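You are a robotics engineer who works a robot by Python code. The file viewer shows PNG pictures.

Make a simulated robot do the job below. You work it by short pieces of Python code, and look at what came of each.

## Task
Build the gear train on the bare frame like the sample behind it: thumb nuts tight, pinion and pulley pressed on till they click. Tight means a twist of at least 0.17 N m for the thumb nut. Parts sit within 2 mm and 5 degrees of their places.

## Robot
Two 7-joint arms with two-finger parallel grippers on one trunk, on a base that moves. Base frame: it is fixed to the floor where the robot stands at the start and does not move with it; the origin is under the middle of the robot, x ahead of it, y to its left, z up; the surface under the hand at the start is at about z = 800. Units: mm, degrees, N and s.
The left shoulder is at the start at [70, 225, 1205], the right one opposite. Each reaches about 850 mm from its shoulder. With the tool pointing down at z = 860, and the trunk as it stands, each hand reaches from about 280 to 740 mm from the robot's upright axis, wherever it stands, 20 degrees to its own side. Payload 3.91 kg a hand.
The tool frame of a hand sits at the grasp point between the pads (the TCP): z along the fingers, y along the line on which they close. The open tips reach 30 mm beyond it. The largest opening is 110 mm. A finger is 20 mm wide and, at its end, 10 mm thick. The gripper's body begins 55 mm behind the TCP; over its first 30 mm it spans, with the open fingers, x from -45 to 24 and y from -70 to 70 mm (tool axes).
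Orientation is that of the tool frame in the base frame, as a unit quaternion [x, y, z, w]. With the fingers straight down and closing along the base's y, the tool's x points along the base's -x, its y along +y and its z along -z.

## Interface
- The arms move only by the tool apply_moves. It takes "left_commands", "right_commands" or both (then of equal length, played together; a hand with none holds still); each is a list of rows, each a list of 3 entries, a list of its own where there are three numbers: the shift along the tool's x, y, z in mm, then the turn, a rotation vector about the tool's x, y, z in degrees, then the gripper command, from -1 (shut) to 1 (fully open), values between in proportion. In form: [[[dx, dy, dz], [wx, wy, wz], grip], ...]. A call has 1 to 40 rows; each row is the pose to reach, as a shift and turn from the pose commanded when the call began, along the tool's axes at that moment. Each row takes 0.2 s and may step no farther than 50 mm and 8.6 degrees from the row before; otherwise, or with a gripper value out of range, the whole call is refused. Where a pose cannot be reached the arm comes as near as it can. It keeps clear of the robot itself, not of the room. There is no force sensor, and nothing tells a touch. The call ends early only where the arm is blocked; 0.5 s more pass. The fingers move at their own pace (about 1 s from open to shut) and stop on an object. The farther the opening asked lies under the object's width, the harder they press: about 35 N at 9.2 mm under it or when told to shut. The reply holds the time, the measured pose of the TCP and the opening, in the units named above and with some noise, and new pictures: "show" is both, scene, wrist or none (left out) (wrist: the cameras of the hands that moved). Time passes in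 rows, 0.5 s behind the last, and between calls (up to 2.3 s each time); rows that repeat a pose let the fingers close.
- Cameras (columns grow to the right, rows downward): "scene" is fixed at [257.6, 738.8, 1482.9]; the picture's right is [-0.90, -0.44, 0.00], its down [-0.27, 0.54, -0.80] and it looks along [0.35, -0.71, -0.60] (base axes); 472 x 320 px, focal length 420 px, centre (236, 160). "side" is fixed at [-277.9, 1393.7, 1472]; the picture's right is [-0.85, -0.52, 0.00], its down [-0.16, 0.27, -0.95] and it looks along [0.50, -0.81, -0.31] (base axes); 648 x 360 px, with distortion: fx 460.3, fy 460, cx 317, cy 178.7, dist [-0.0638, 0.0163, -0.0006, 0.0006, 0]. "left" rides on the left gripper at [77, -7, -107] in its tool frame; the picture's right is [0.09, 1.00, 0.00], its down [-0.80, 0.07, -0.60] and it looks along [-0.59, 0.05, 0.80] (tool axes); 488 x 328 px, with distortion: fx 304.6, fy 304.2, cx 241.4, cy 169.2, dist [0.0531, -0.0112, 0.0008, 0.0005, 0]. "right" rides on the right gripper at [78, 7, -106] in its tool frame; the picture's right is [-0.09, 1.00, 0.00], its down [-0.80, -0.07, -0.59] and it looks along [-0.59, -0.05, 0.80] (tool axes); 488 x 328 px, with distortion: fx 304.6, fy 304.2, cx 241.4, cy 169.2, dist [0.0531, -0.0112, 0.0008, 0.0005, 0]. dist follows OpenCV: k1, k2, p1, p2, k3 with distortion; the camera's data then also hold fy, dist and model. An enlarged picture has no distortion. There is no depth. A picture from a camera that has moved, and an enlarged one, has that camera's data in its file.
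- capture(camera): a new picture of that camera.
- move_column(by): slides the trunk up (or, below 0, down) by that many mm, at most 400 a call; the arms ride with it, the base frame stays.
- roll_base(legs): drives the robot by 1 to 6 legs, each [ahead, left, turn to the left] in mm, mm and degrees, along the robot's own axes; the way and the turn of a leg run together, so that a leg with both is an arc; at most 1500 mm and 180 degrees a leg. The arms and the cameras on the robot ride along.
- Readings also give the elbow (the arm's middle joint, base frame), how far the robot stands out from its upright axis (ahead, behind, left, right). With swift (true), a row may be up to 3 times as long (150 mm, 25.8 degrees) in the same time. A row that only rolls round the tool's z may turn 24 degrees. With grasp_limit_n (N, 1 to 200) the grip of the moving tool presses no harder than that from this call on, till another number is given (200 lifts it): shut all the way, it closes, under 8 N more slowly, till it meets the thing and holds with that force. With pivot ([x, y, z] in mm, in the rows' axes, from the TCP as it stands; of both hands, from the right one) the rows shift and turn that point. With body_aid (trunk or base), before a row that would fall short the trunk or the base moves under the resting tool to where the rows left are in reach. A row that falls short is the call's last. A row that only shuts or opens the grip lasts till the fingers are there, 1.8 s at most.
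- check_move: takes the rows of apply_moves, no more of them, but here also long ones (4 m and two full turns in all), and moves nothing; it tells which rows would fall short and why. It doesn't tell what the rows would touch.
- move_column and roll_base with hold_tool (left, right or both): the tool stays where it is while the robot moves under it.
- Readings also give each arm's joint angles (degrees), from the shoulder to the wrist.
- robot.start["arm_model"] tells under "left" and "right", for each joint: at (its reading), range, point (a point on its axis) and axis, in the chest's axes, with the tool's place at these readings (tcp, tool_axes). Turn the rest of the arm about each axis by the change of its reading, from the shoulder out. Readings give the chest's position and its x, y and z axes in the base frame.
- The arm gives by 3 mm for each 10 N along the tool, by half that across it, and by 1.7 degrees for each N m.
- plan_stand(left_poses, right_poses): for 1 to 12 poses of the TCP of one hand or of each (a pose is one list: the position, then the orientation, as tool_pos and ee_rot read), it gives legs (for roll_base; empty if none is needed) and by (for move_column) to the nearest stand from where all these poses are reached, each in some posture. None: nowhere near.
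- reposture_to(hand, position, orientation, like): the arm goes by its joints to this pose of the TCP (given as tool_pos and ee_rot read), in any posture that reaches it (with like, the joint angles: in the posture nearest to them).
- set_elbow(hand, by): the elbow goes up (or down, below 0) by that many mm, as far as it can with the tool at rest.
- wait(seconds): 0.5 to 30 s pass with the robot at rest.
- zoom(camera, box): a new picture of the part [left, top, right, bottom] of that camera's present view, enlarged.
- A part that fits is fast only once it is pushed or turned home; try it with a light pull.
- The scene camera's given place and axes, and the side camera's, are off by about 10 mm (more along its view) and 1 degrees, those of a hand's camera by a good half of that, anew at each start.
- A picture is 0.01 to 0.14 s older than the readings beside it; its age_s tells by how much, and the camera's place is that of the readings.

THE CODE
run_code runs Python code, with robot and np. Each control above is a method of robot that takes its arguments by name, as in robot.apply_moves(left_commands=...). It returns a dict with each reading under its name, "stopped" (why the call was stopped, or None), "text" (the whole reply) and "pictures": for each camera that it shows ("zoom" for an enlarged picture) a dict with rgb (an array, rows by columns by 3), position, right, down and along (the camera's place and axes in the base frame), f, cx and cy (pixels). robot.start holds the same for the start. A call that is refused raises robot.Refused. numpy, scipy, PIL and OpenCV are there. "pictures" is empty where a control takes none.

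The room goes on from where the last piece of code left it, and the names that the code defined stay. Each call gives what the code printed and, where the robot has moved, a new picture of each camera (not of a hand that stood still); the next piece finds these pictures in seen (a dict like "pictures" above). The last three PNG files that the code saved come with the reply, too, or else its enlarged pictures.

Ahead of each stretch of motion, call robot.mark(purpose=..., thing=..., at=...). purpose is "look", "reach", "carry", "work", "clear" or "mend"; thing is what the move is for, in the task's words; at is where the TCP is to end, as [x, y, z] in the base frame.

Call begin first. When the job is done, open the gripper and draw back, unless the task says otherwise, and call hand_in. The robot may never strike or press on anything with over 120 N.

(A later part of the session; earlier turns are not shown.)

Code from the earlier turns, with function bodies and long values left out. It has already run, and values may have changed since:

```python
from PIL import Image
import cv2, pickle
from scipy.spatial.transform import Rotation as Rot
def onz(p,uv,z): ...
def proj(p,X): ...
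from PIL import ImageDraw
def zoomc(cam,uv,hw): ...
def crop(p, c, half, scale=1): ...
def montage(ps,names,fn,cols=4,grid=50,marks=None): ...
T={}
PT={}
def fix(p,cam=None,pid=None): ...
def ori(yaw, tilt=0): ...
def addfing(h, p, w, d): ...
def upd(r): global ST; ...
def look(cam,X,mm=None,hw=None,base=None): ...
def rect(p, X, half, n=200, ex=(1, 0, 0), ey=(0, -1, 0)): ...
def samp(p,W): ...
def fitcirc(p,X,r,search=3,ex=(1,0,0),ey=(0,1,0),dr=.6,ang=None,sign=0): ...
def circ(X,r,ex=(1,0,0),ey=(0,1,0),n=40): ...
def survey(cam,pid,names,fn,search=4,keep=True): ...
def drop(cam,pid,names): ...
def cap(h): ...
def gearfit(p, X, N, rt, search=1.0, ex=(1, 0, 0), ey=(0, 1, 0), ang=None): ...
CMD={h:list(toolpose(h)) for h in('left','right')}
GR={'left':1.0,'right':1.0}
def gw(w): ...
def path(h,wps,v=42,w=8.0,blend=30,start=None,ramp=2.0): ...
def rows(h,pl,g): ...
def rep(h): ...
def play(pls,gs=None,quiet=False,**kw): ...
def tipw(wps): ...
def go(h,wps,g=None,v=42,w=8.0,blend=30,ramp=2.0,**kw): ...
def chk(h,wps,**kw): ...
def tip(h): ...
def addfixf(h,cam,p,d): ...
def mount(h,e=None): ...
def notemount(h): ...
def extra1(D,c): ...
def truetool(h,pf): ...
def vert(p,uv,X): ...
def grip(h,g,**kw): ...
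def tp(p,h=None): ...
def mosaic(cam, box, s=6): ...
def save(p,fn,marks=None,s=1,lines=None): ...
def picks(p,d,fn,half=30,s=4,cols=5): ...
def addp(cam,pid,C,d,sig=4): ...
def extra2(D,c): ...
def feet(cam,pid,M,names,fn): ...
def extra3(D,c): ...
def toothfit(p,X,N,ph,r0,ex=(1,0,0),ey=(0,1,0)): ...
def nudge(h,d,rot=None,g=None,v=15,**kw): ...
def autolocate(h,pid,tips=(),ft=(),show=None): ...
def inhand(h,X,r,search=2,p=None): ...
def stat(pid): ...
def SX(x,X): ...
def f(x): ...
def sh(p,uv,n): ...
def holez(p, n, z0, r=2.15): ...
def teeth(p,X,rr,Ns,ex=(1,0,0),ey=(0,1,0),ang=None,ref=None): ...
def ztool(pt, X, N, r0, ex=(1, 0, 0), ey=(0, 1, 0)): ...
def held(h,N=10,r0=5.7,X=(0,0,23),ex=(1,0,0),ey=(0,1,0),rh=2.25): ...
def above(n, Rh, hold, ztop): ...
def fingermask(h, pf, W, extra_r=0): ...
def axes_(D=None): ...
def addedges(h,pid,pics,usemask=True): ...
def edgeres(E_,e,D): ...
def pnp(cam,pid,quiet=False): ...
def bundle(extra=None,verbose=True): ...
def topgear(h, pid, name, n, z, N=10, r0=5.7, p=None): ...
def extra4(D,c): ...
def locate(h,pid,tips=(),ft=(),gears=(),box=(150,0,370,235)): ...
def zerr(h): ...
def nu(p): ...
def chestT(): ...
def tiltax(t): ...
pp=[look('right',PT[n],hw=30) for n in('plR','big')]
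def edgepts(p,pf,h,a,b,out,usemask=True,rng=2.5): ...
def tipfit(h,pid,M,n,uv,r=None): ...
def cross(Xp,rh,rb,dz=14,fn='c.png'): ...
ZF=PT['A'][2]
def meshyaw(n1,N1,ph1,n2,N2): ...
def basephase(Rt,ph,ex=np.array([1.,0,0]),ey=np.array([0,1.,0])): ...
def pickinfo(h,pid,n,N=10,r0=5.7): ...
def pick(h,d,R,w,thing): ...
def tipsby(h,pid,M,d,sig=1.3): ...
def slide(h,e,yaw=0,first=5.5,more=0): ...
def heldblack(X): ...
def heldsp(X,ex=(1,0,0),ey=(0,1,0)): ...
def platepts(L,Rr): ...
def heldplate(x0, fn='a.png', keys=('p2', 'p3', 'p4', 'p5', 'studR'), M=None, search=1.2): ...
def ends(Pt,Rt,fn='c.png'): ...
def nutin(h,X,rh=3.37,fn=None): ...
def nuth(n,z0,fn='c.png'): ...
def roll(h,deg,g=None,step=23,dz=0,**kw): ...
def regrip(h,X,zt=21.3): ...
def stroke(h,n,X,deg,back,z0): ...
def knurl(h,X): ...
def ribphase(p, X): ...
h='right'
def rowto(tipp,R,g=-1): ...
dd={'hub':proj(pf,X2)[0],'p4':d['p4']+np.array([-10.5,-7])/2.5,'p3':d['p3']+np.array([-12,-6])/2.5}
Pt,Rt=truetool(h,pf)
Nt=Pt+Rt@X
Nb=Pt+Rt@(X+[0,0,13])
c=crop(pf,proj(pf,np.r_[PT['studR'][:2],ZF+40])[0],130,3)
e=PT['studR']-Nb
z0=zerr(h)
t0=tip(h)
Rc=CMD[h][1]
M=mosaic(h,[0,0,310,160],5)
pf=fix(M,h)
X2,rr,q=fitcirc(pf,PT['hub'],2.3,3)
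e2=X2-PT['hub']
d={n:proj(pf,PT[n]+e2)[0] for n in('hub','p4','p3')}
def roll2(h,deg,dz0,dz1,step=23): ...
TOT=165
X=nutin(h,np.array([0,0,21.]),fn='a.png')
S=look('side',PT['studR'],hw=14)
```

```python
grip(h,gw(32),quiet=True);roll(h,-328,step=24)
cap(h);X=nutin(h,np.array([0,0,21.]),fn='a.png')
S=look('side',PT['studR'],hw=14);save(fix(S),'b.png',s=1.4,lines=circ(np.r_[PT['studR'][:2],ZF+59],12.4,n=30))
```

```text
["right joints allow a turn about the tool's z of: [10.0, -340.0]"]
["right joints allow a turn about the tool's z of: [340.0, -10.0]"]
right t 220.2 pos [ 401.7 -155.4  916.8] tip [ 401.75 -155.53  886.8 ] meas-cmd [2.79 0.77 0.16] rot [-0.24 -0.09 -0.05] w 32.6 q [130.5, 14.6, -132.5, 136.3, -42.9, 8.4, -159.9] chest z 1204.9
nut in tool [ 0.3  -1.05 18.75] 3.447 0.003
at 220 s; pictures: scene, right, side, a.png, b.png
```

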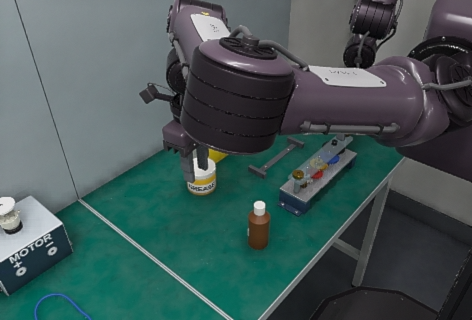

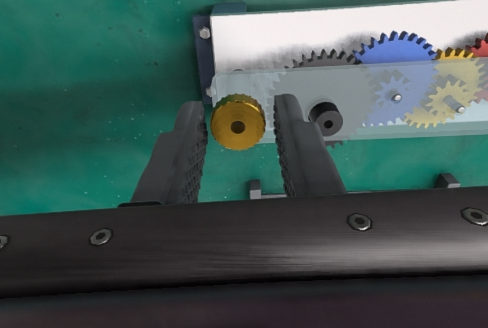

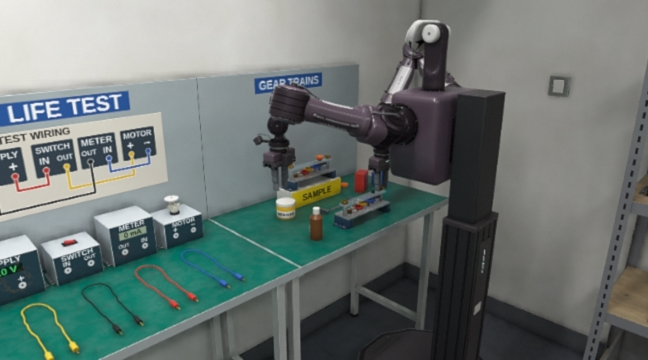

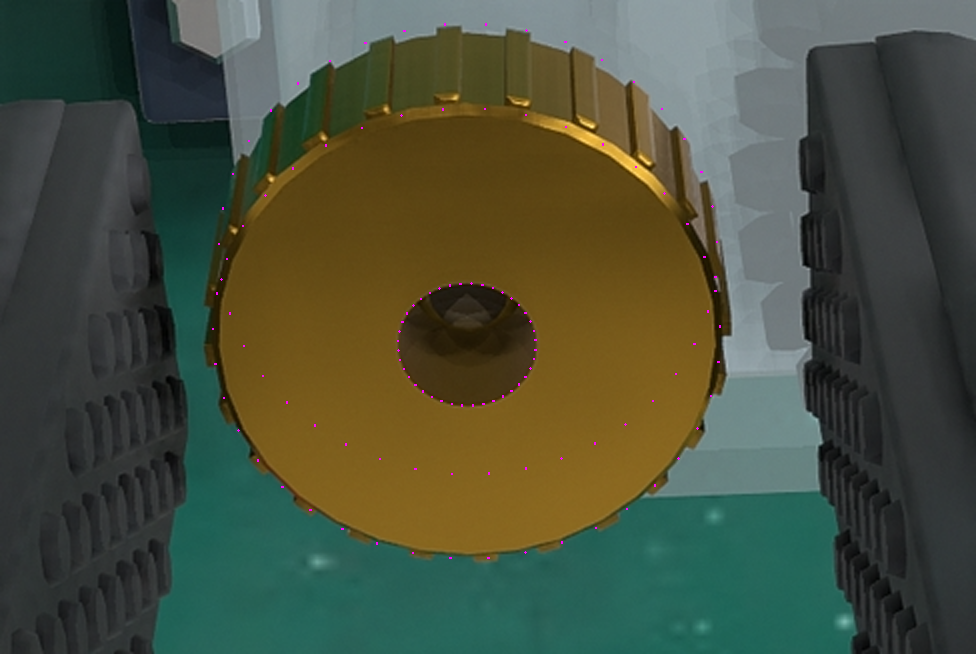

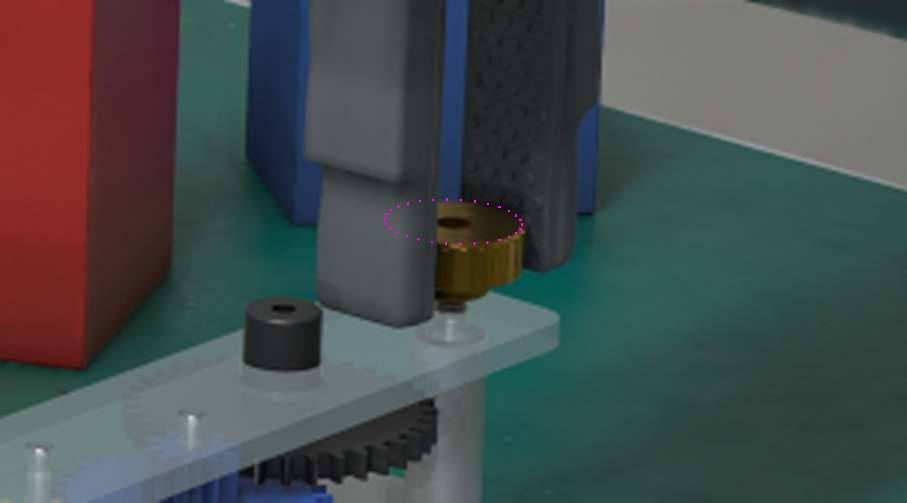

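```python
def nutside(z0,fn='b.png'):
    X0=np.r_[PT['studR'][:2],ZF+z0];S=look('side',PT['studR'],hw=14);pf=fix(S);best=None
    for dz in np.arange(-3,3.1,1.):
        Xc,rr,q=fitcirc(pf,X0+[0,0,dz],3.37,1.2,dr=.6,sign=1)
        cc=samp(pf,circ(Xc,4.6)).mean()-samp(pf,circ(Xc,2.3)).mean()-5*abs(rr-3.37)
        if best is None or cc>best[0]:best=(cc,vert(pf,proj(pf,Xc)[0],X0))
    save(pf,fn,s=1.4,lines=circ(best[1],3.37,n=16));print('side height',best[1][2]-ZF,best[1][:2]-X0[:2]);return best[1][2]-ZF
def stroke2(X,deg=330,back=330):
    global TOT
    regrip(h,X*[.6,.8,1],zt=X[2]);cap(h);pt=tp(zoomc(h,proj(tp(seen[h],h),X)[0],52),h);Xa,_,_=fitcirc(pt,X,3.37,3);p0=ribphase(pt,Xa)
    roll(h,deg);TOT+=deg;cap(h);pt=tp(zoomc(h,proj(tp(seen[h],h),X)[0],52),h);Xa,_,_=fitcirc(pt,X,3.37,3);p1=ribphase(pt,Xa);print('rib',p0,p1,'TOT',TOT)
    if back:
        grip(h,gw(32),quiet=True);roll(h,-back,step=24);cap(h)
    return nutin(h,X*[0,0,1]+[0,0,.8],fn='a.png')
nutside(59)
robot.mark(purpose='work',thing='thumb nut',at=CMD[h][0].tolist())
X=stroke2(X);nutside(58)
X=stroke2(X);nutside(57)
```

```text
side height 58.81438303288451 [-0.03 -0.01]
["right joints allow a turn about the tool's z of: [340.0, -10.0]"]
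["right joints allow a turn about the tool's z of: [10.0, -340.0]"]
right t 224.5 pos [ 398.6 -156.1  916. ] tip [ 398.56 -156.23  886.  ] meas-cmd [ 0.05  0.85 -0.64] rot [-0.24  0.08  0.19] w 23.7 q [106.3, 28.2, -110.6, 134.4, -71.2, 1.4, 163.7] chest z 1204.1
rib (np.float64(0.79), np.float64(10.6)) (np.float64(0.26), np.float64(10.1)) TOT 495
["right joints allow a turn about the tool's z of: [10.0, -340.0]"]
["right joints allow a turn about the tool's z of: [340.0, -10.0]"]
right t 228.9 pos [ 399.8 -156.2  917.1] tip [ 399.73 -156.25  887.1 ] meas-cmd [1.25 0.75 0.46] rot [-0.1   0.13  0.18] w 31.6 q [131.0, 14.5, -132.7, 136.5, -42.5, 8.7, -159.9] chest z 1204.3
nut in tool [-0.08 -0.33 19.46] 3.373 0.001
side height 58.016787477622074 [0.03 0.01]
["right joints allow a turn about the tool's z of: [340.0, -10.0]"]
["right joints allow a turn about the tool's z of: [10.0, -340.0]"]
right t 233.2 pos [ 398.6 -156.5  915.1] tip [ 398.6 -156.5  885.1] meas-cmd [ 0.06  0.72 -1.54] rot [ 0.    0.   -0.17] w 23.8 q [106.3, 28.6, -110.5, 134.7, -71.2, 1.3, 164.0] chest z 1204.2
rib (np.float64(0.29), np.float64(8.9)) (np.float64(0.52), np.float64(9.3)) TOT 825
["right joints allow a turn about the tool's z of: [10.0, -340.0]"]
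["right joints allow a turn about the tool's z of: [340.0, -10.0]"]
right t 237.4 pos [ 398.2 -157.7  917. ] tip [ 398.19 -157.82  887.  ] meas-cmd [-0.34 -0.48  0.36] rot [-0.23  0.02  0.07] w 31.5 q [130.3, 15.0, -132.2, 136.6, -43.5, 8.4, -160.0] chest z 1204.9
nut in tool [-0.38  0.62 20.39] 3.365 0.001
side height 56.99072052643044 [0.24 0.11]
at 237 s; pictures: scene, side, a.png, b.png
```

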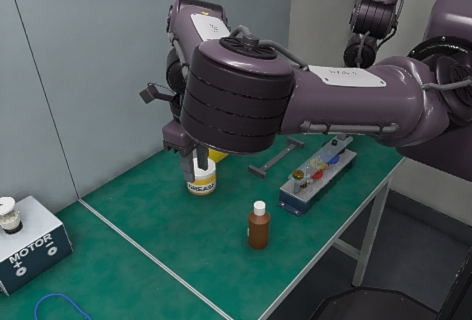

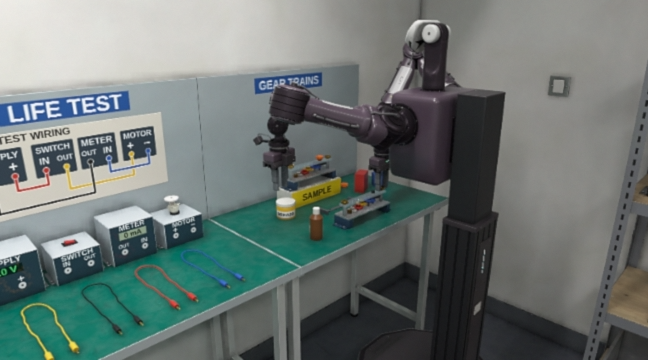

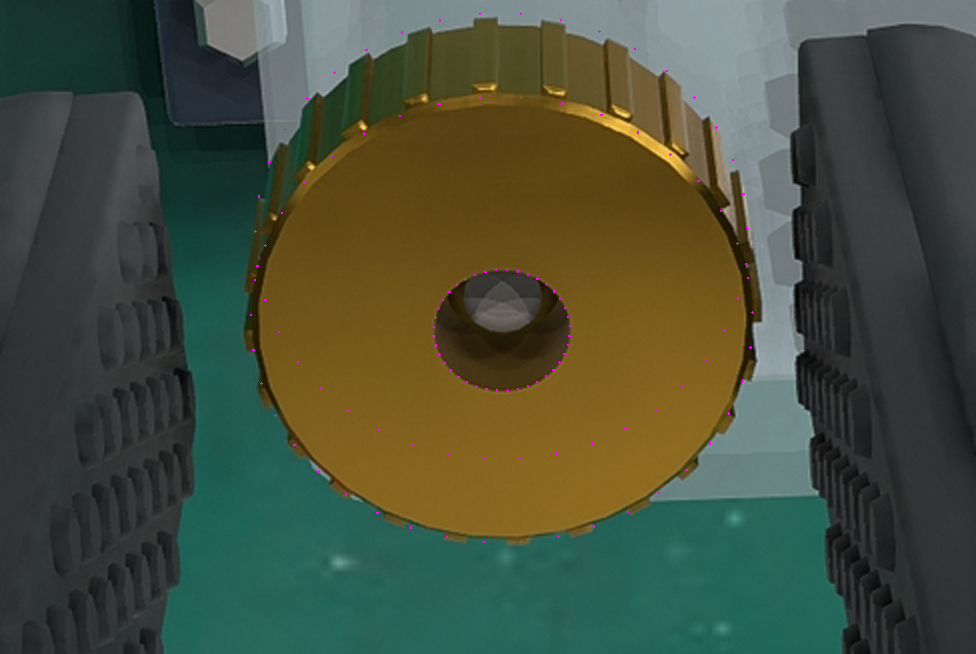

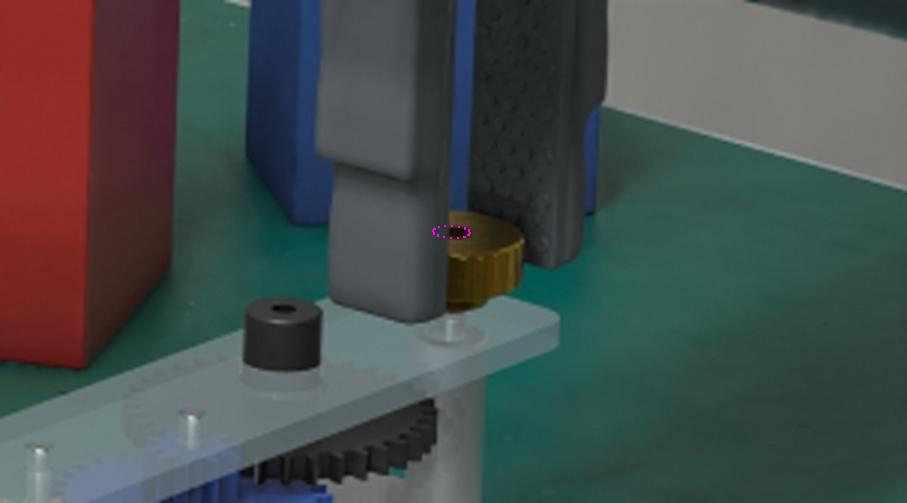

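```python
X=stroke2(X);nutside(56)
```

```text
["right joints allow a turn about the tool's z of: [340.0, -10.0]"]
["right joints allow a turn about the tool's z of: [10.0, -340.0]"]
right t 241.6 pos [ 399.  -157.4  915.7] tip [ 399.02 -157.52  885.7 ] meas-cmd [ 0.13 -0.62 -0.94] rot [-0.23 -0.04  0.06] w 23.7 q [106.7, 28.1, -110.8, 134.6, -71.0, 1.5, 164.1] chest z 1204.2
rib (np.float64(0.66), np.float64(11.0)) (np.float64(0.77), np.float64(9.8)) TOT 1155
["right joints allow a turn about the tool's z of: [10.0, -340.0]"]
["right joints allow a turn about the tool's z of: [340.0, -10.0]"]
right t 245.7 pos [ 399.3 -156.3  916.6] tip [ 399.29 -156.36  886.6 ] meas-cmd [ 0.43  0.48 -0.04] rot [-0.11  0.01  0.07] w 32.7 q [130.6, 14.6, -132.4, 136.4, -43.0, 8.5, -159.8] chest z 1203.9
nut in tool [ 0.31 -0.45 21.26] 3.368 0.001
side height 56.0770891183264 [-0.02 -0.01]
at 246 s; pictures: scene, side, a.png, b.png
```

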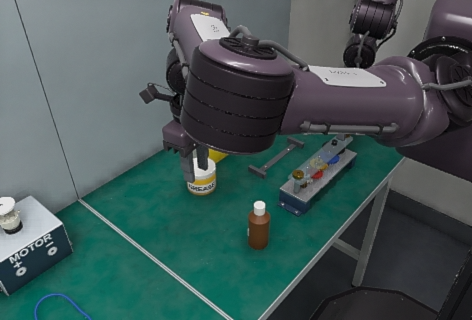

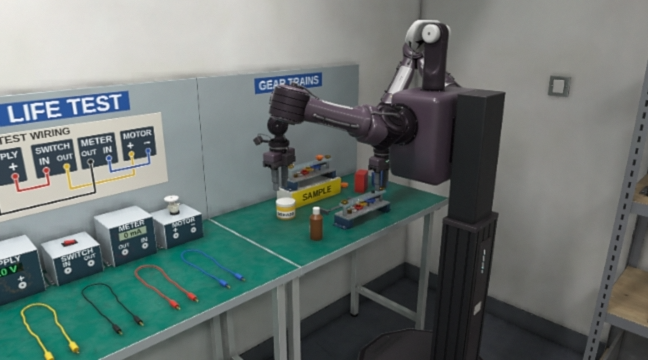

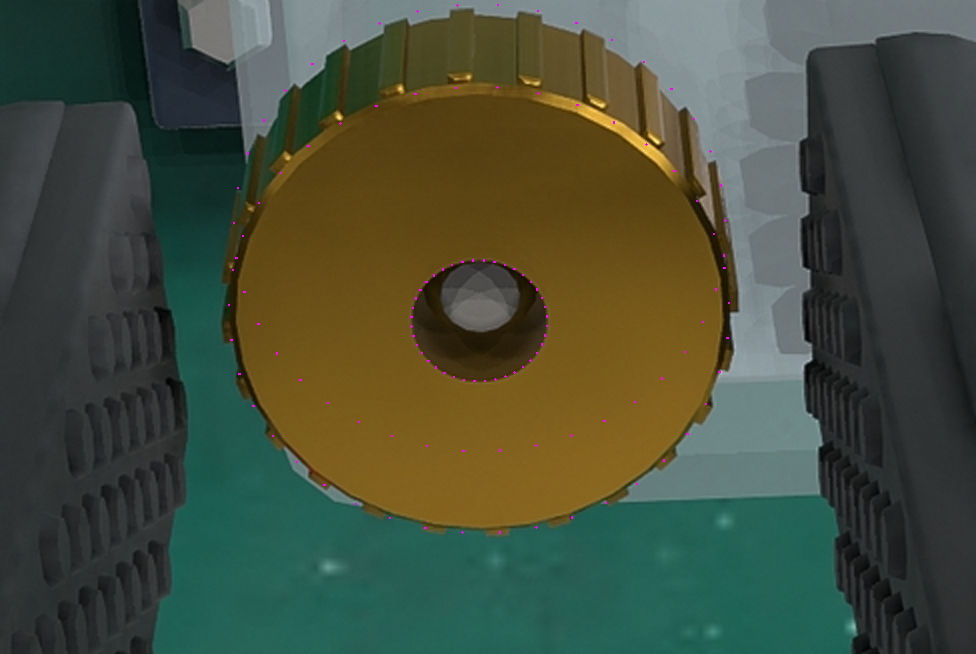

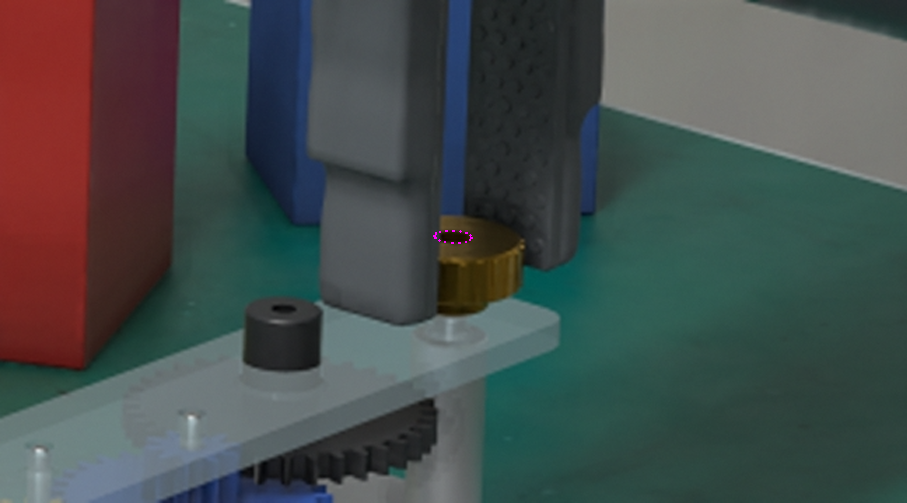

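```python
regrip(h,X*[.6,.6,1],zt=X[2]-.3)
def rp():
    cap(h);pt=tp(zoomc(h,proj(tp(seen[h],h),X)[0],52),h);Xa,_,_=fitcirc(pt,X,3.37,3);return ribphase(pt,Xa),Xa,pt
r0=rp();roll(h,299);TOT+=299;r1=rp();print(r0[:2],r1[:2])
montage([r0[2],r1[2]],['before','after'],'a.png',2)
def yawerr(n=12):
    o=[]
    for i in range(n):
        r=robot.capture(camera=h);Rm=Rot.from_quat(r[h+'_ee_rot']).as_matrix();o.append(np.degrees(Rot.from_matrix(CMD[h][1].T@Rm).as_rotvec()))
    return np.mean(o,0),np.std(o,0)
print(yawerr())
```

```text
["right joints allow a turn about the tool's z of: [340.0, -10.0]"]
["right joints allow a turn about the tool's z of: [40.0, -310.0]"]
right t 249.7 pos [ 399.2 -156.1  915.7] tip [ 399.23 -156.15  885.7 ] meas-cmd [ 0.57  0.91 -0.64] rot [-0.1  -0.05  0.29] w 23.7 q [108.4, 27.6, -112.9, 134.7, -68.8, 1.8, 132.8] chest z 1205.2
((np.float64(0.88), np.float64(10.7)), array([-0.27, -0.32, 21.26])) ((np.float64(-2.13), np.float64(8.2)), array([-0.61, -0.31, 21.26]))
Traceback (most recent call last):
  File "code130", line 11, in <module>
    print(yawerr())
          ~~~~~~^^
  File "code130", line 9, in yawerr
    r=robot.capture(camera=h);Rm=Rot.from_quat(r[h+'_ee_rot']).as_matrix();o.append(np.degrees(Rot.from_matrix(CMD[h][1].T@Rm).as_rotvec()))
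                                               ~^^^^^^^^^^^^^
KeyError: 'right_ee_rot'
at 250 s; pictures: scene, right, side, a.png
```

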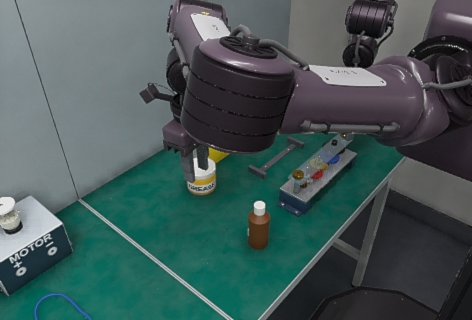

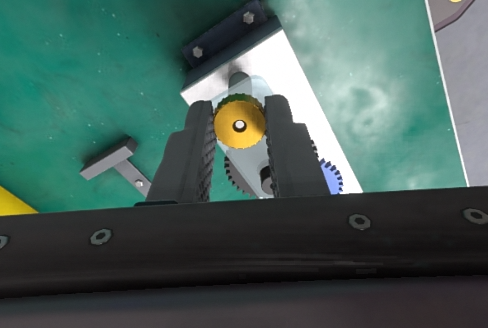

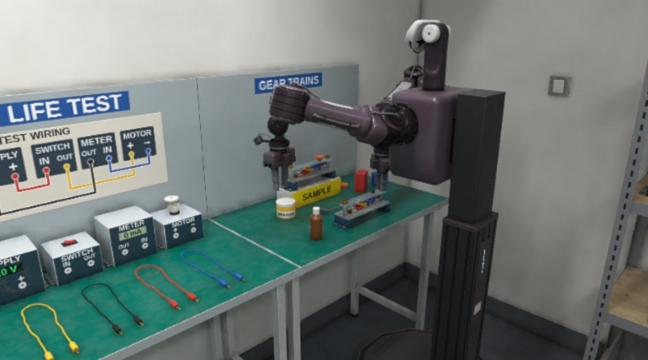

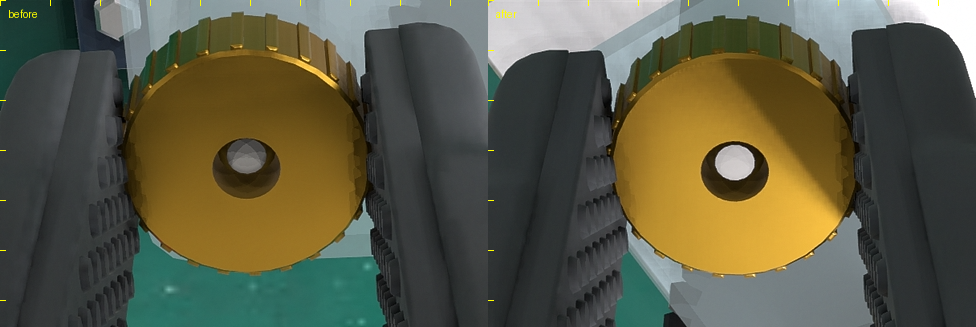

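```python
roll(h,22,step=7.5);r2=rp();print(r2[:2])
cap(h);Ma=mosaic(h,[60,10,420,110],4)
grip(h,gw(32));cap(h);Mb=mosaic(h,[60,10,420,110],4);r3=rp();print(r3[:2])
def track(Ma,Mb):
    a=cv2.cvtColor(Ma['rgb'],cv2.COLOR_RGB2GRAY);b=cv2.cvtColor(Mb['rgb'],cv2.COLOR_RGB2GRAY)
    f=lambda x:np.clip(128+4*(cv2.GaussianBlur(x.astype(np.float32),(0,0),1.2)-cv2.GaussianBlur(x.astype(np.float32),(0,0),10)),0,255).astype(np.uint8)
    a,b=f(a),f(b);m=np.full(a.shape,255,np.uint8);m[320:,420:1000]=0
    p=cv2.goodFeaturesToTrack(a,200,.03,12,mask=m);q,st,er=cv2.calcOpticalFlowPyrLK(a,b,p,None,winSize=(41,41),maxLevel=3)
    p=p[st[:,0]==1,0];q=q[st[:,0]==1,0]
    A=np.array([onz(tp(Ma,h),u,110) for u in p])[:,:2];B=np.array([onz(tp(Mb,h),u,110) for u in q])[:,:2]
    Mx,inl=cv2.estimateAffinePartial2D(A,B,method=cv2.RANSAC,ransacReprojThreshold=.25)
    print('turn',np.degrees(np.arctan2(Mx[1,0],Mx[0,0])),'scale',np.hypot(Mx[0,0],Mx[1,0]),Mx[:,2],inl.sum(),len(A));return p,q,inl
pp,qq,inl=track(Ma,Mb)
montage([Ma,Mb],['held','open'],'a.png',1,0,[pp[inl[:,0]==1][:19],qq[inl[:,0]==1][:19]]);nutside(55.3)
```

```text
["right joints allow a turn about the tool's z of: [20.0, -330.0]"]
right t 250.8 pos [ 399.2 -156.1  915.8] tip [ 399.26 -156.09  885.8 ] meas-cmd [ 0.57  0.91 -0.54] rot [ 0.03 -0.11  0.18] w 23.7 q [106.3, 28.5, -110.9, 134.6, -70.8, 1.1, 154.4] chest z 1205.1
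((np.float64(2.41), np.float64(8.1)), array([-0.49, -0.3 , 21.26]))
["right joints allow a turn about the tool's z of: [20.0, -330.0]"]
right t 251.7 pos [ 399.3 -156.3  916.1] tip [ 399.26 -156.37  886.1 ] meas-cmd [ 0.67  0.71 -0.24] rot [-0.14  0.08  0.07] w 32.6 q [106.4, 28.3, -110.8, 134.4, -70.9, 1.4, 154.4] chest z 1205.2
((np.float64(2.34), np.float64(9.7)), array([ 0.43, -0.23, 21.26]))
Traceback (most recent call last):
  File "code131", line 13, in <module>
    pp,qq,inl=track(Ma,Mb)
              ~~~~~^^^^^^^
  File "code131", line 11, in track
    Mx,inl=cv2.estimateAffinePartial2D(A,B,method=cv2.RANSAC,ransacReprojThreshold=.25)
           ~~~~~~~~~~~~~~~~~~~~~~~~~~~^^^^^^^^^^^^^^^^^^^^^^^^^^^^^^^^^^^^^^^^^^^^^^^^^
cv2.error: OpenCV(4.12.0) /io/opencv/modules/calib3d/src/ptsetreg.cpp:1108: error: (-215:Assertion failed) count >= 0 && to.checkVector(2) == count in function 'estimateAffinePartial2D'
at 252 s; pictures: scene, right, side, 1130_zoom.png, 1131_zoom.png, 1133_zoom.png
```

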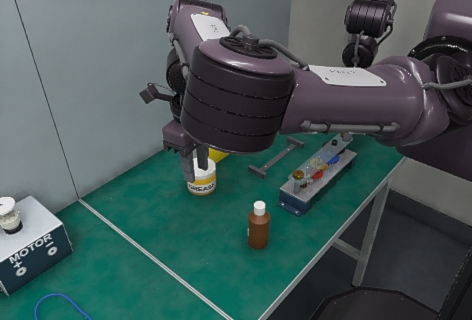

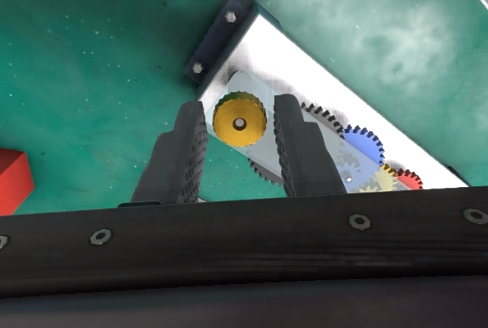

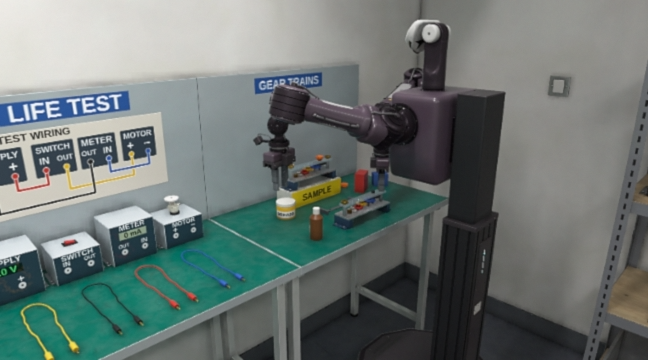

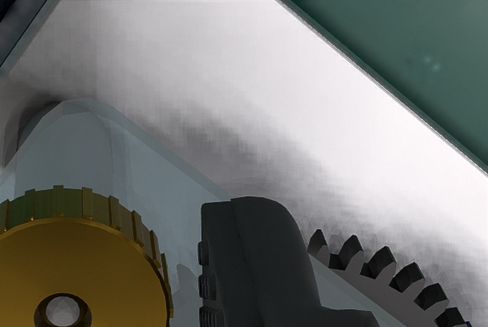

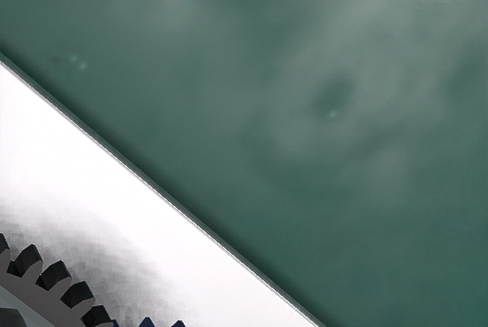

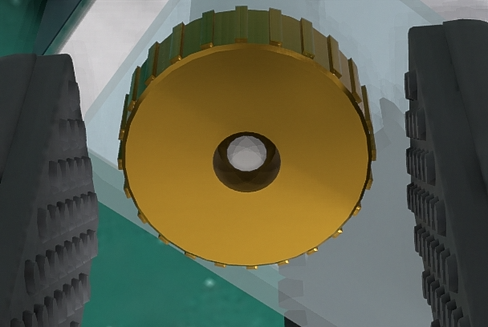

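```python
def track(Ma,Mb):
    a=cv2.cvtColor(Ma['rgb'],cv2.COLOR_RGB2GRAY);b=cv2.cvtColor(Mb['rgb'],cv2.COLOR_RGB2GRAY)
    f=lambda x:np.clip(128+4*(cv2.GaussianBlur(x.astype(np.float32),(0,0),1.2)-cv2.GaussianBlur(x.astype(np.float32),(0,0),10)),0,255).astype(np.uint8)
    a,b=f(a),f(b);m=np.full(a.shape,255,np.uint8);m[300:,420:1000]=0
    p=cv2.goodFeaturesToTrack(a,200,.03,12,mask=m);q,st,er=cv2.calcOpticalFlowPyrLK(a,b,p,None,winSize=(31,31),maxLevel=3)
    p=p[st[:,0]==1,0];q=q[st[:,0]==1,0]
    A=np.ascontiguousarray(np.array([onz(tp(Ma,h),u,105) for u in p])[:,:2],np.float32);B=np.ascontiguousarray(np.array([onz(tp(Mb,h),u,105) for u in q])[:,:2],np.float32)
    Mx,inl=cv2.estimateAffinePartial2D(A,B,method=cv2.RANSAC,ransacReprojThreshold=.25)
    print('turn',np.degrees(np.arctan2(Mx[1,0],Mx[0,0])),'scale',np.hypot(Mx[0,0],Mx[1,0]),Mx[:,2],inl.sum(),len(A));return p,q,inl
pp,qq,inl=track(Ma,Mb)
im=Image.fromarray(Ma['rgb']).copy();D_=ImageDraw.Draw(im)
for a_,b_,i_ in zip(pp,qq,inl[:,0]):D_.line([*a_,*(a_+5*(b_-a_))],fill='magenta' if i_ else 'blue');D_.ellipse([a_[0]-2,a_[1]-2,a_[0]+2,a_[1]+2],outline='yellow')
im.save('a.png');nutside(55.3)
montage([r1[2],r2[2],r3[2]],['299','321','open'],'c.png',3)
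```

```text
turn -0.1867068407312859 scale 0.9961092315829808 [0.65 0.07] 50 120
side height 52.9778062299182 [0.04 0.02]
at 252 s; pictures: a.png, b.png, c.png
```

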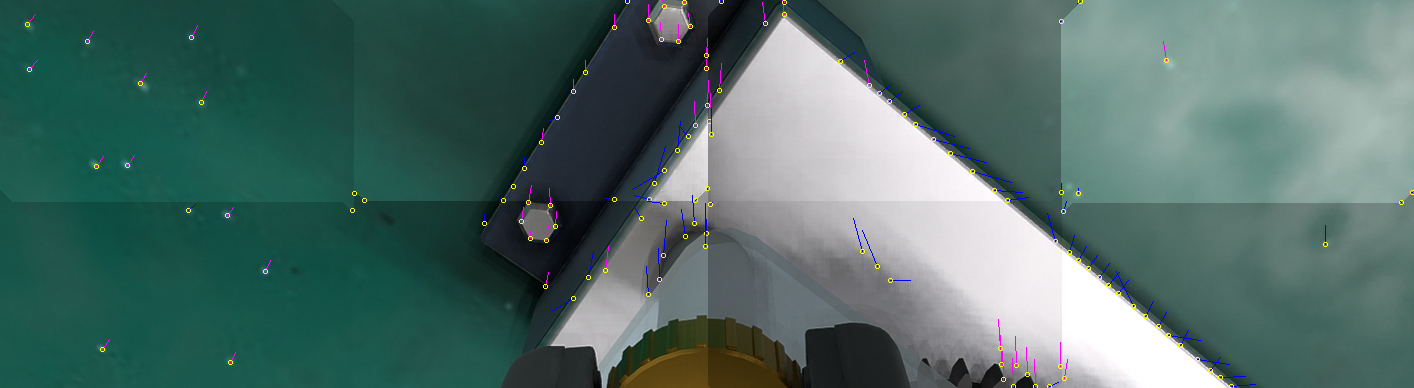

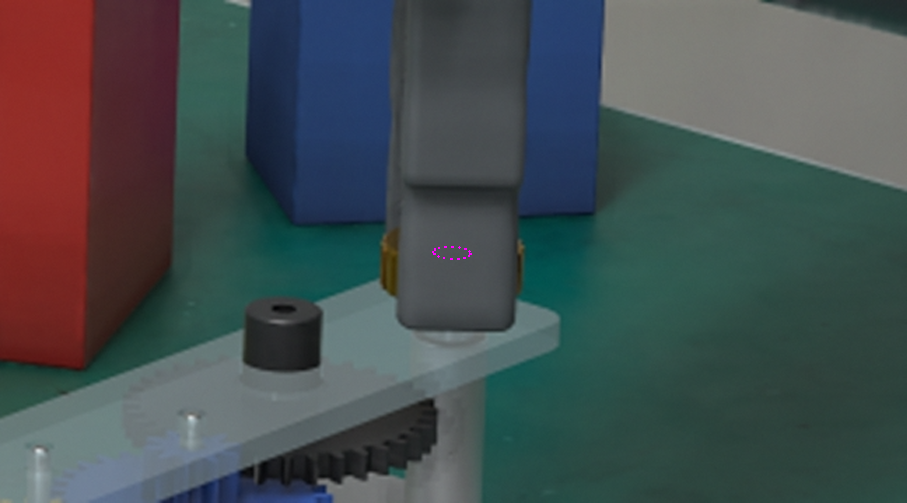

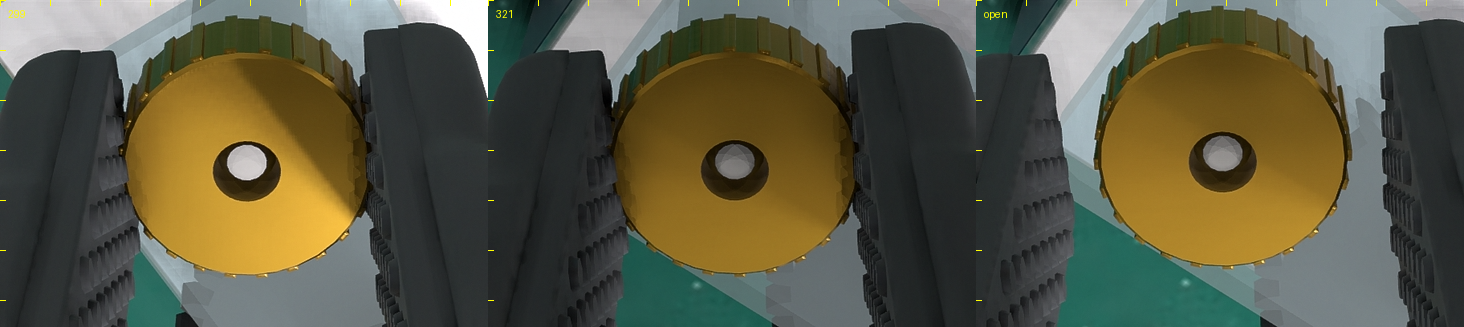

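```python
robot.mark(purpose='work',thing='thumb nut',at=CMD[h][0].tolist())
roll(h,-40,step=20)
cap(h);X=nutin(h,np.array([0,0,22.]))
regrip(h,X,zt=X[2]);ra=rp();Ma0=mosaic(h,[60,10,420,110],4)
roll(h,13,step=6.5);rb=rp();Mb0=mosaic(h,[60,10,420,110],4)
print(ra[:2],rb[:2],'slip',(ra[0][0]-rb[0][0]+1)%15-1)
montage([ra[2],rb[2]],['0','13'],'a.png',2)
```

```text
["right joints allow a turn about the tool's z of: [60.0, -290.0]"]
right t 252.6 pos [ 400.4 -157.2  916.2] tip [ 400.43 -157.25  886.2 ] meas-cmd [ 1.77 -0.19 -0.14] rot [-0.1  -0.06  0.16] w 32.6 q [109.0, 27.6, -113.2, 134.8, -68.4, 2.0, 115.0] chest z 1204.7
nut in tool [-0.73  0.3  21.97] 3.371 0.002
["right joints allow a turn about the tool's z of: [60.0, -290.0]"]
["right joints allow a turn about the tool's z of: [40.0, -310.0]"]
right t 254.2 pos [ 401.1 -155.4  915.5] tip [ 401.16 -155.51  885.5 ] meas-cmd [ 2.46  0.82 -0.84] rot [-0.2  -0.1   0.67] w 23.6 q [108.7, 27.2, -112.6, 134.7, -68.9, 2.2, 128.0] chest z 1202.3
((np.float64(-2.71), np.float64(5.7)), array([-0.14, -0.35, 21.97])) ((np.float64(0.32), np.float64(6.2)), array([ 0.19, -0.37, 21.97])) slip 11.97
at 254 s; pictures: scene, right, side, a.png
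```

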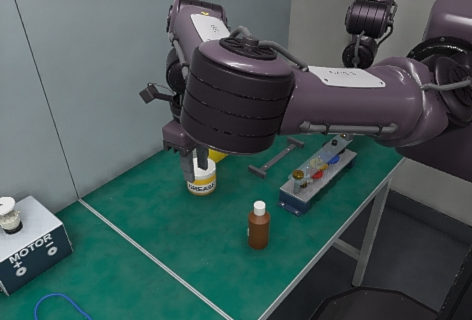

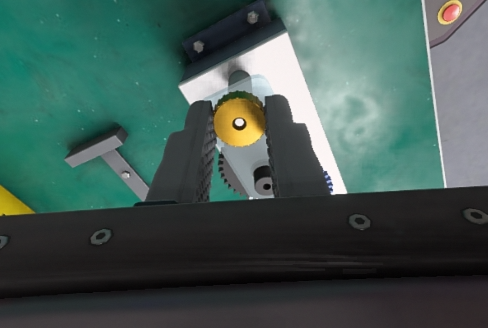

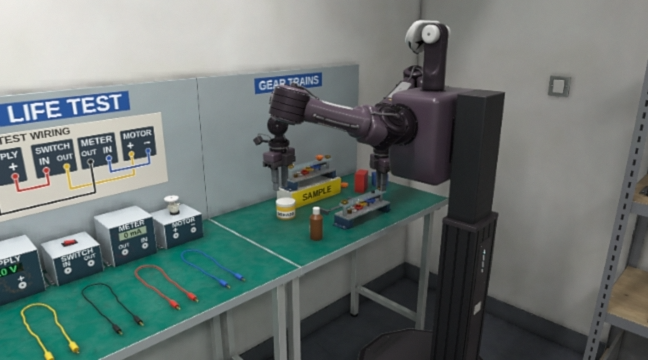

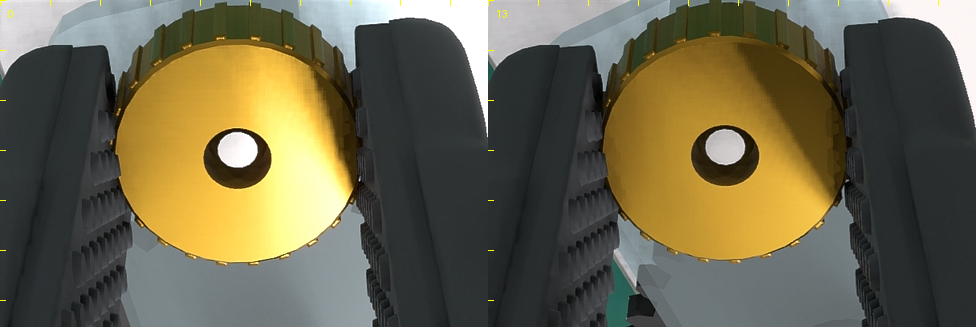

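```python
robot.mark(purpose='clear',thing='thumb nut',at=CMD[h][0].tolist())
grip(h,gw(40));cap(h);Mc0=mosaic(h,[60,10,420,110],4)
pp,qq,inl=track(Mb0,Mc0)
print(nu(PT['pulley']))
# room round the pulley
rb1=np.array([581.02,-288.96]);rb2=np.array([592.2,-346.93]);rb3=np.array([541.36,-296.98])
for y in(76,60,45,30,10,-14,100,120):
    R=ori(y);P=np.r_[PT['pulley'][:2],0]
    pts=[P+R@np.array(v) for v in([24,70,0],[24,-70,0],[-24,70,0],[-24,-70,0],[-45,20,0],[-45,-20,0],[100,0,0])]
    print(y,[nu(p)[:2].round().tolist() for p in pts])
```

```text
["right joints allow a turn about the tool's z of: [40.0, -310.0]"]
right t 255.0 pos [ 399.2 -155.1  916.1] tip [ 399.15 -155.26  886.1 ] meas-cmd [ 0.56  1.12 -0.24] rot [-0.31  0.1   0.1 ] w 39.4 q [108.7, 27.2, -112.5, 134.7, -69.0, 2.3, 128.5] chest z 1202.8
turn -0.5466165373039067 scale 0.9984117440315191 [-0.29 -1.04] 30 68
[713.3 159.3 813.8]
76 [[643.0, 183.0], [783.0, 183.0], [643.0, 135.0], [783.0, 135.0], [693.0, 114.0], [733.0, 114.0], [713.0, 259.0]]
60 [[639.0, 163.0], [774.0, 202.0], [653.0, 117.0], [787.0, 155.0], [706.0, 110.0], [745.0, 122.0], [686.0, 256.0]]
45 [[641.0, 144.0], [761.0, 216.0], [666.0, 103.0], [786.0, 175.0], [719.0, 110.0], [754.0, 131.0], [662.0, 245.0]]
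30 [[647.0, 126.0], [745.0, 226.0], [682.0, 92.0], [779.0, 193.0], [732.0, 114.0], [760.0, 142.0], [642.0, 229.0]]
10 [[663.0, 105.0], [720.0, 233.0], [707.0, 86.0], [764.0, 213.0], [746.0, 123.0], [763.0, 159.0], [622.0, 200.0]]
-14 [[689.0, 89.0], [689.0, 229.0], [737.0, 89.0], [737.0, 229.0], [758.0, 139.0], [758.0, 179.0], [613.0, 159.0]]
100 [[659.0, 210.0], [787.0, 153.0], [640.0, 166.0], [767.0, 109.0], [677.0, 126.0], [713.0, 110.0], [754.0, 251.0]]
120 [[680.0, 225.0], [780.0, 128.0], [646.0, 191.0], [747.0, 93.0], [668.0, 141.0], [696.0, 113.0], [783.0, 231.0]]
at 255 s; pictures: scene, right, side, 1169_zoom.png, 1170_zoom.png, 1171_zoom.png
```

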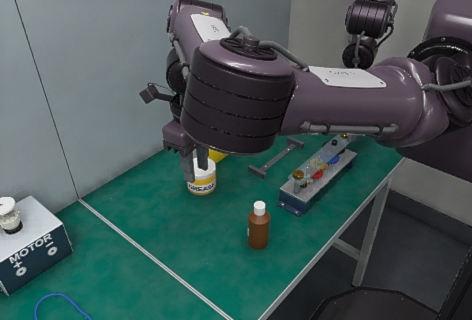

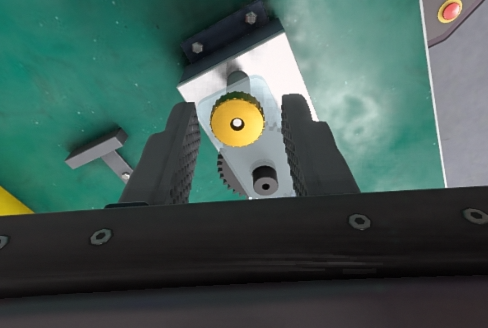

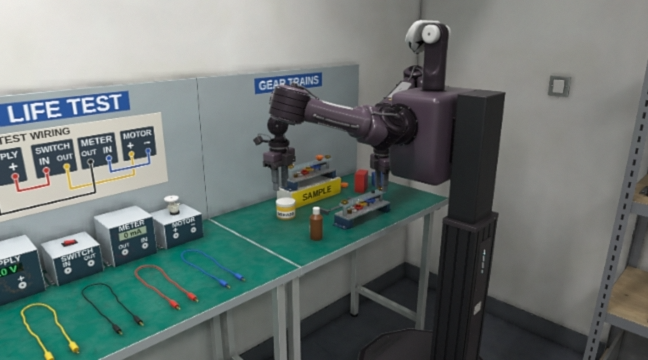

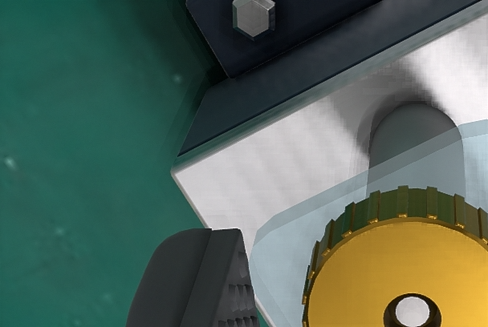

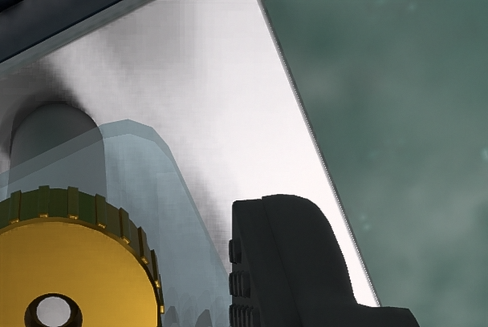

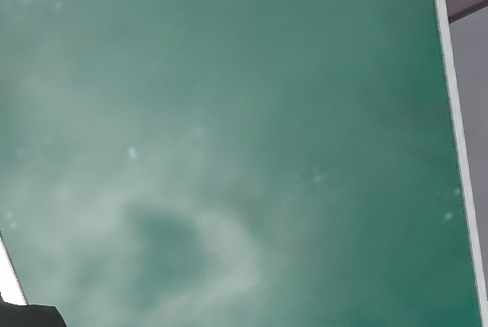

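```python
Rn=ori(30);t0=tip(h);pu=PT['pulley'][:2]
wp=[(t0+[0,0,48],CMD[h][1]),(np.r_[pu+[-18,6],932],ori(32)),(np.r_[pu,895],Rn),(np.r_[pu,830],Rn)]
chk(h,wp,blend=20)
robot.mark(purpose='reach',thing='pulley',at=[*pu.tolist(),860])
go(h,wp,g=gw(44),blend=20)
cap(h);notemount(h)
X=CMD[h][1].T@(np.r_[pu,814.6]-CMD[h][0]);print('expected',X)
p=zoomc(h,proj(tp(seen[h],h),X)[0],60);pt=tp(p,h)
for dz in(-2,-1,0,1,2):
    print(fitcirc(pt,X+[0,0,dz],15.7,4))
Xp,r,q=fitcirc(pt,X,15.7,4);save(pt,'a.png',s=2,lines=circ(Xp,r))
S=look('side',np.r_[pu,820],hw=14);save(fix(S),'b.png',s=1.4,lines=circ(np.r_[pu,814.6],15.8,n=30))
```

```text
13 every row is in reach
["right joints allow a turn about the tool's z of: [90.0, -280.0]"]
right t 258.1 pos [ 655.1 -328.4  856.6] tip [ 655.1 -328.4  826.6] meas-cmd [ 1.97 -0.36 -3.4 ] rot [0.   0.   0.02] w 43.7 q [99.5, 24.0, -125.5, 70.8, -62.2, 18.2, 96.5] chest z 1204.1
expected [ 0.   0.  45.4]
(array([ 1.28,  0.9 , 43.4 ]), np.float64(16.138841555437118), 0.02207097381485806)
(array([ 0.84,  0.87, 44.4 ]), np.float64(16.2489311182304), 0.02207970134434862)
(array([ 3.75,  1.09, 45.4 ]), np.float64(15.592619849679542), 0.04926172735221085)
(array([ 3.35,  1.07, 46.4 ]), np.float64(15.674684873134575), 0.04971198227734888)
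(array([ 2.93,  1.03, 47.4 ]), np.float64(15.777906689547999), 0.06521157526513244)
at 258 s; pictures: scene, right, side, a.png, b.png
```

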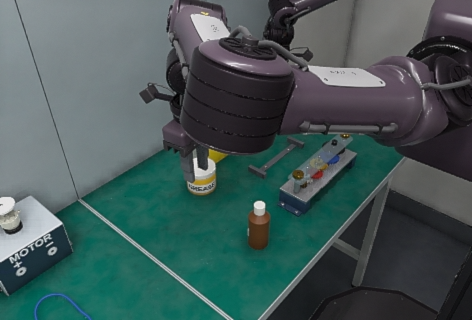

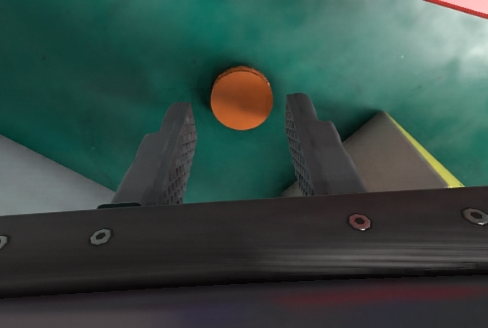

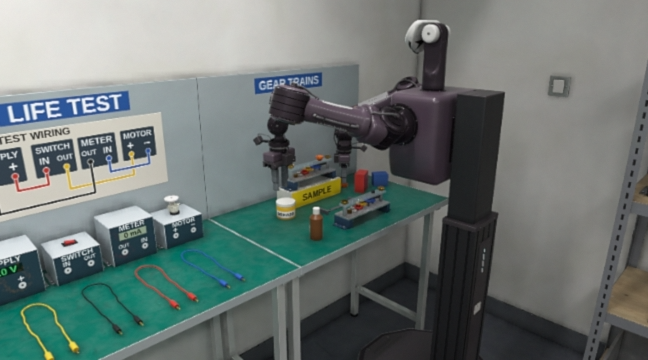

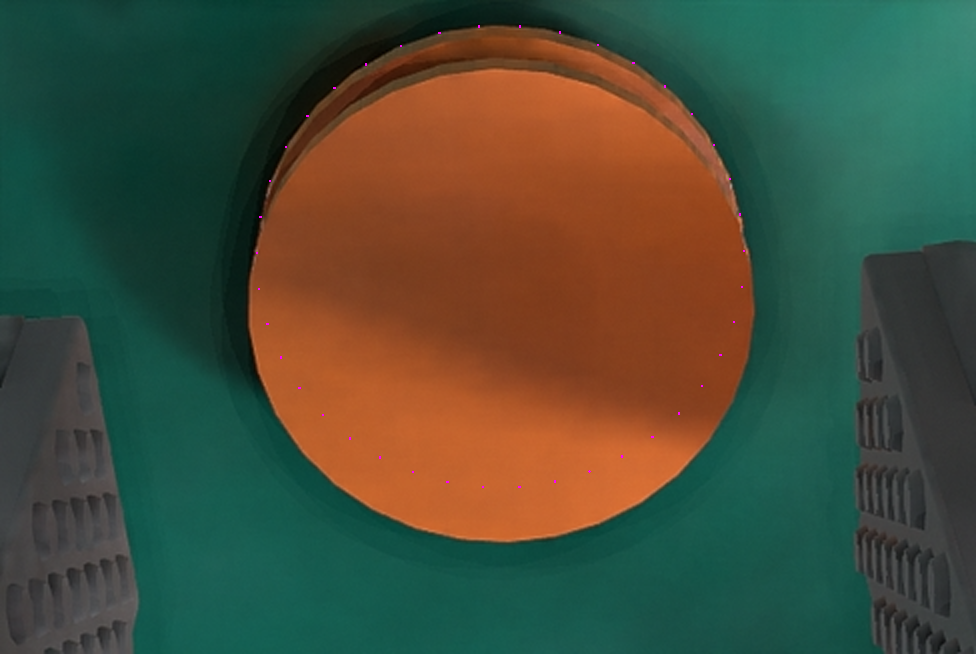

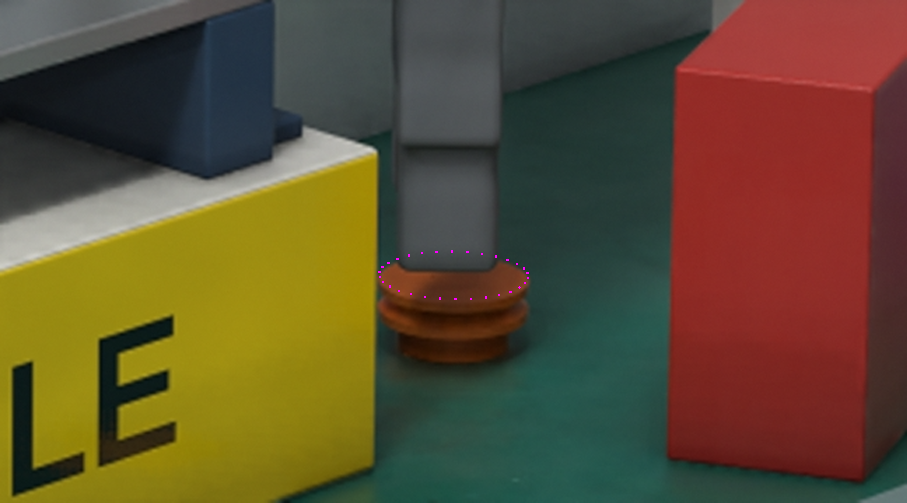

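```python
def pulin(X,fn=None,R0=16.0):
    p=zoomc(h,proj(tp(seen[h],h),X)[0],62);pt=tp(p,h);o=np.array(pt['position'])
    ang=np.r_[np.arange(115,246,4),np.arange(-50,51,4)]
    Xc,r,q=fitcirc(pt,X,R0,1.5,ang=np.arange(100,261,4),dr=.5)
    Xc,r,q=fitcirc(pt,Xc,r,0,ang=ang,dr=.3)
    Xs=o+(Xc-o)*R0/r;print('pulley in tool',Xc,round(r,3),round(q,3),'scaled',Xs)
    if fn:save(pt,fn,s=2,lines=circ(Xc,r,n=60))
    return Xc,Xs
Xc,Xs=pulin(np.array([1.7,.95,42.5]))
d=CMD[h][1]@(Xc-[0,0,20.5]);pick(h,d,Rn,42,'pulley')
Xc,Xs=pulin(np.array([0,0,20.5]),'a.png')
S=look('side',np.r_[pu,820],hw=14);save(fix(S),'b.png',s=1.4,lines=circ(np.r_[pu,813.7],16,n=30))
```

```text
pulley in tool [ 1.69  0.94 42.5 ] 16.027 0.02 scaled [ 1.8   0.95 42.25]
["right joints allow a turn about the tool's z of: [90.0, -280.0]"]
["right joints allow a turn about the tool's z of: [90.0, -280.0]"]
right t 259.8 pos [ 652.1 -329.   838.1] tip [ 652.08 -328.94  808.1 ] meas-cmd [ 0.9  -0.93  0.1 ] rot [0.11 0.03 0.02] w 30.8 q [97.2, 24.0, -125.6, 70.2, -60.8, 16.8, 96.4] chest z 1204.1
pulley in tool [-1.2  -0.17 20.5 ] 15.73 0.019 scaled [-2.38 -0.27 22.66]
at 260 s; pictures: scene, right, side, a.png, b.png
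```

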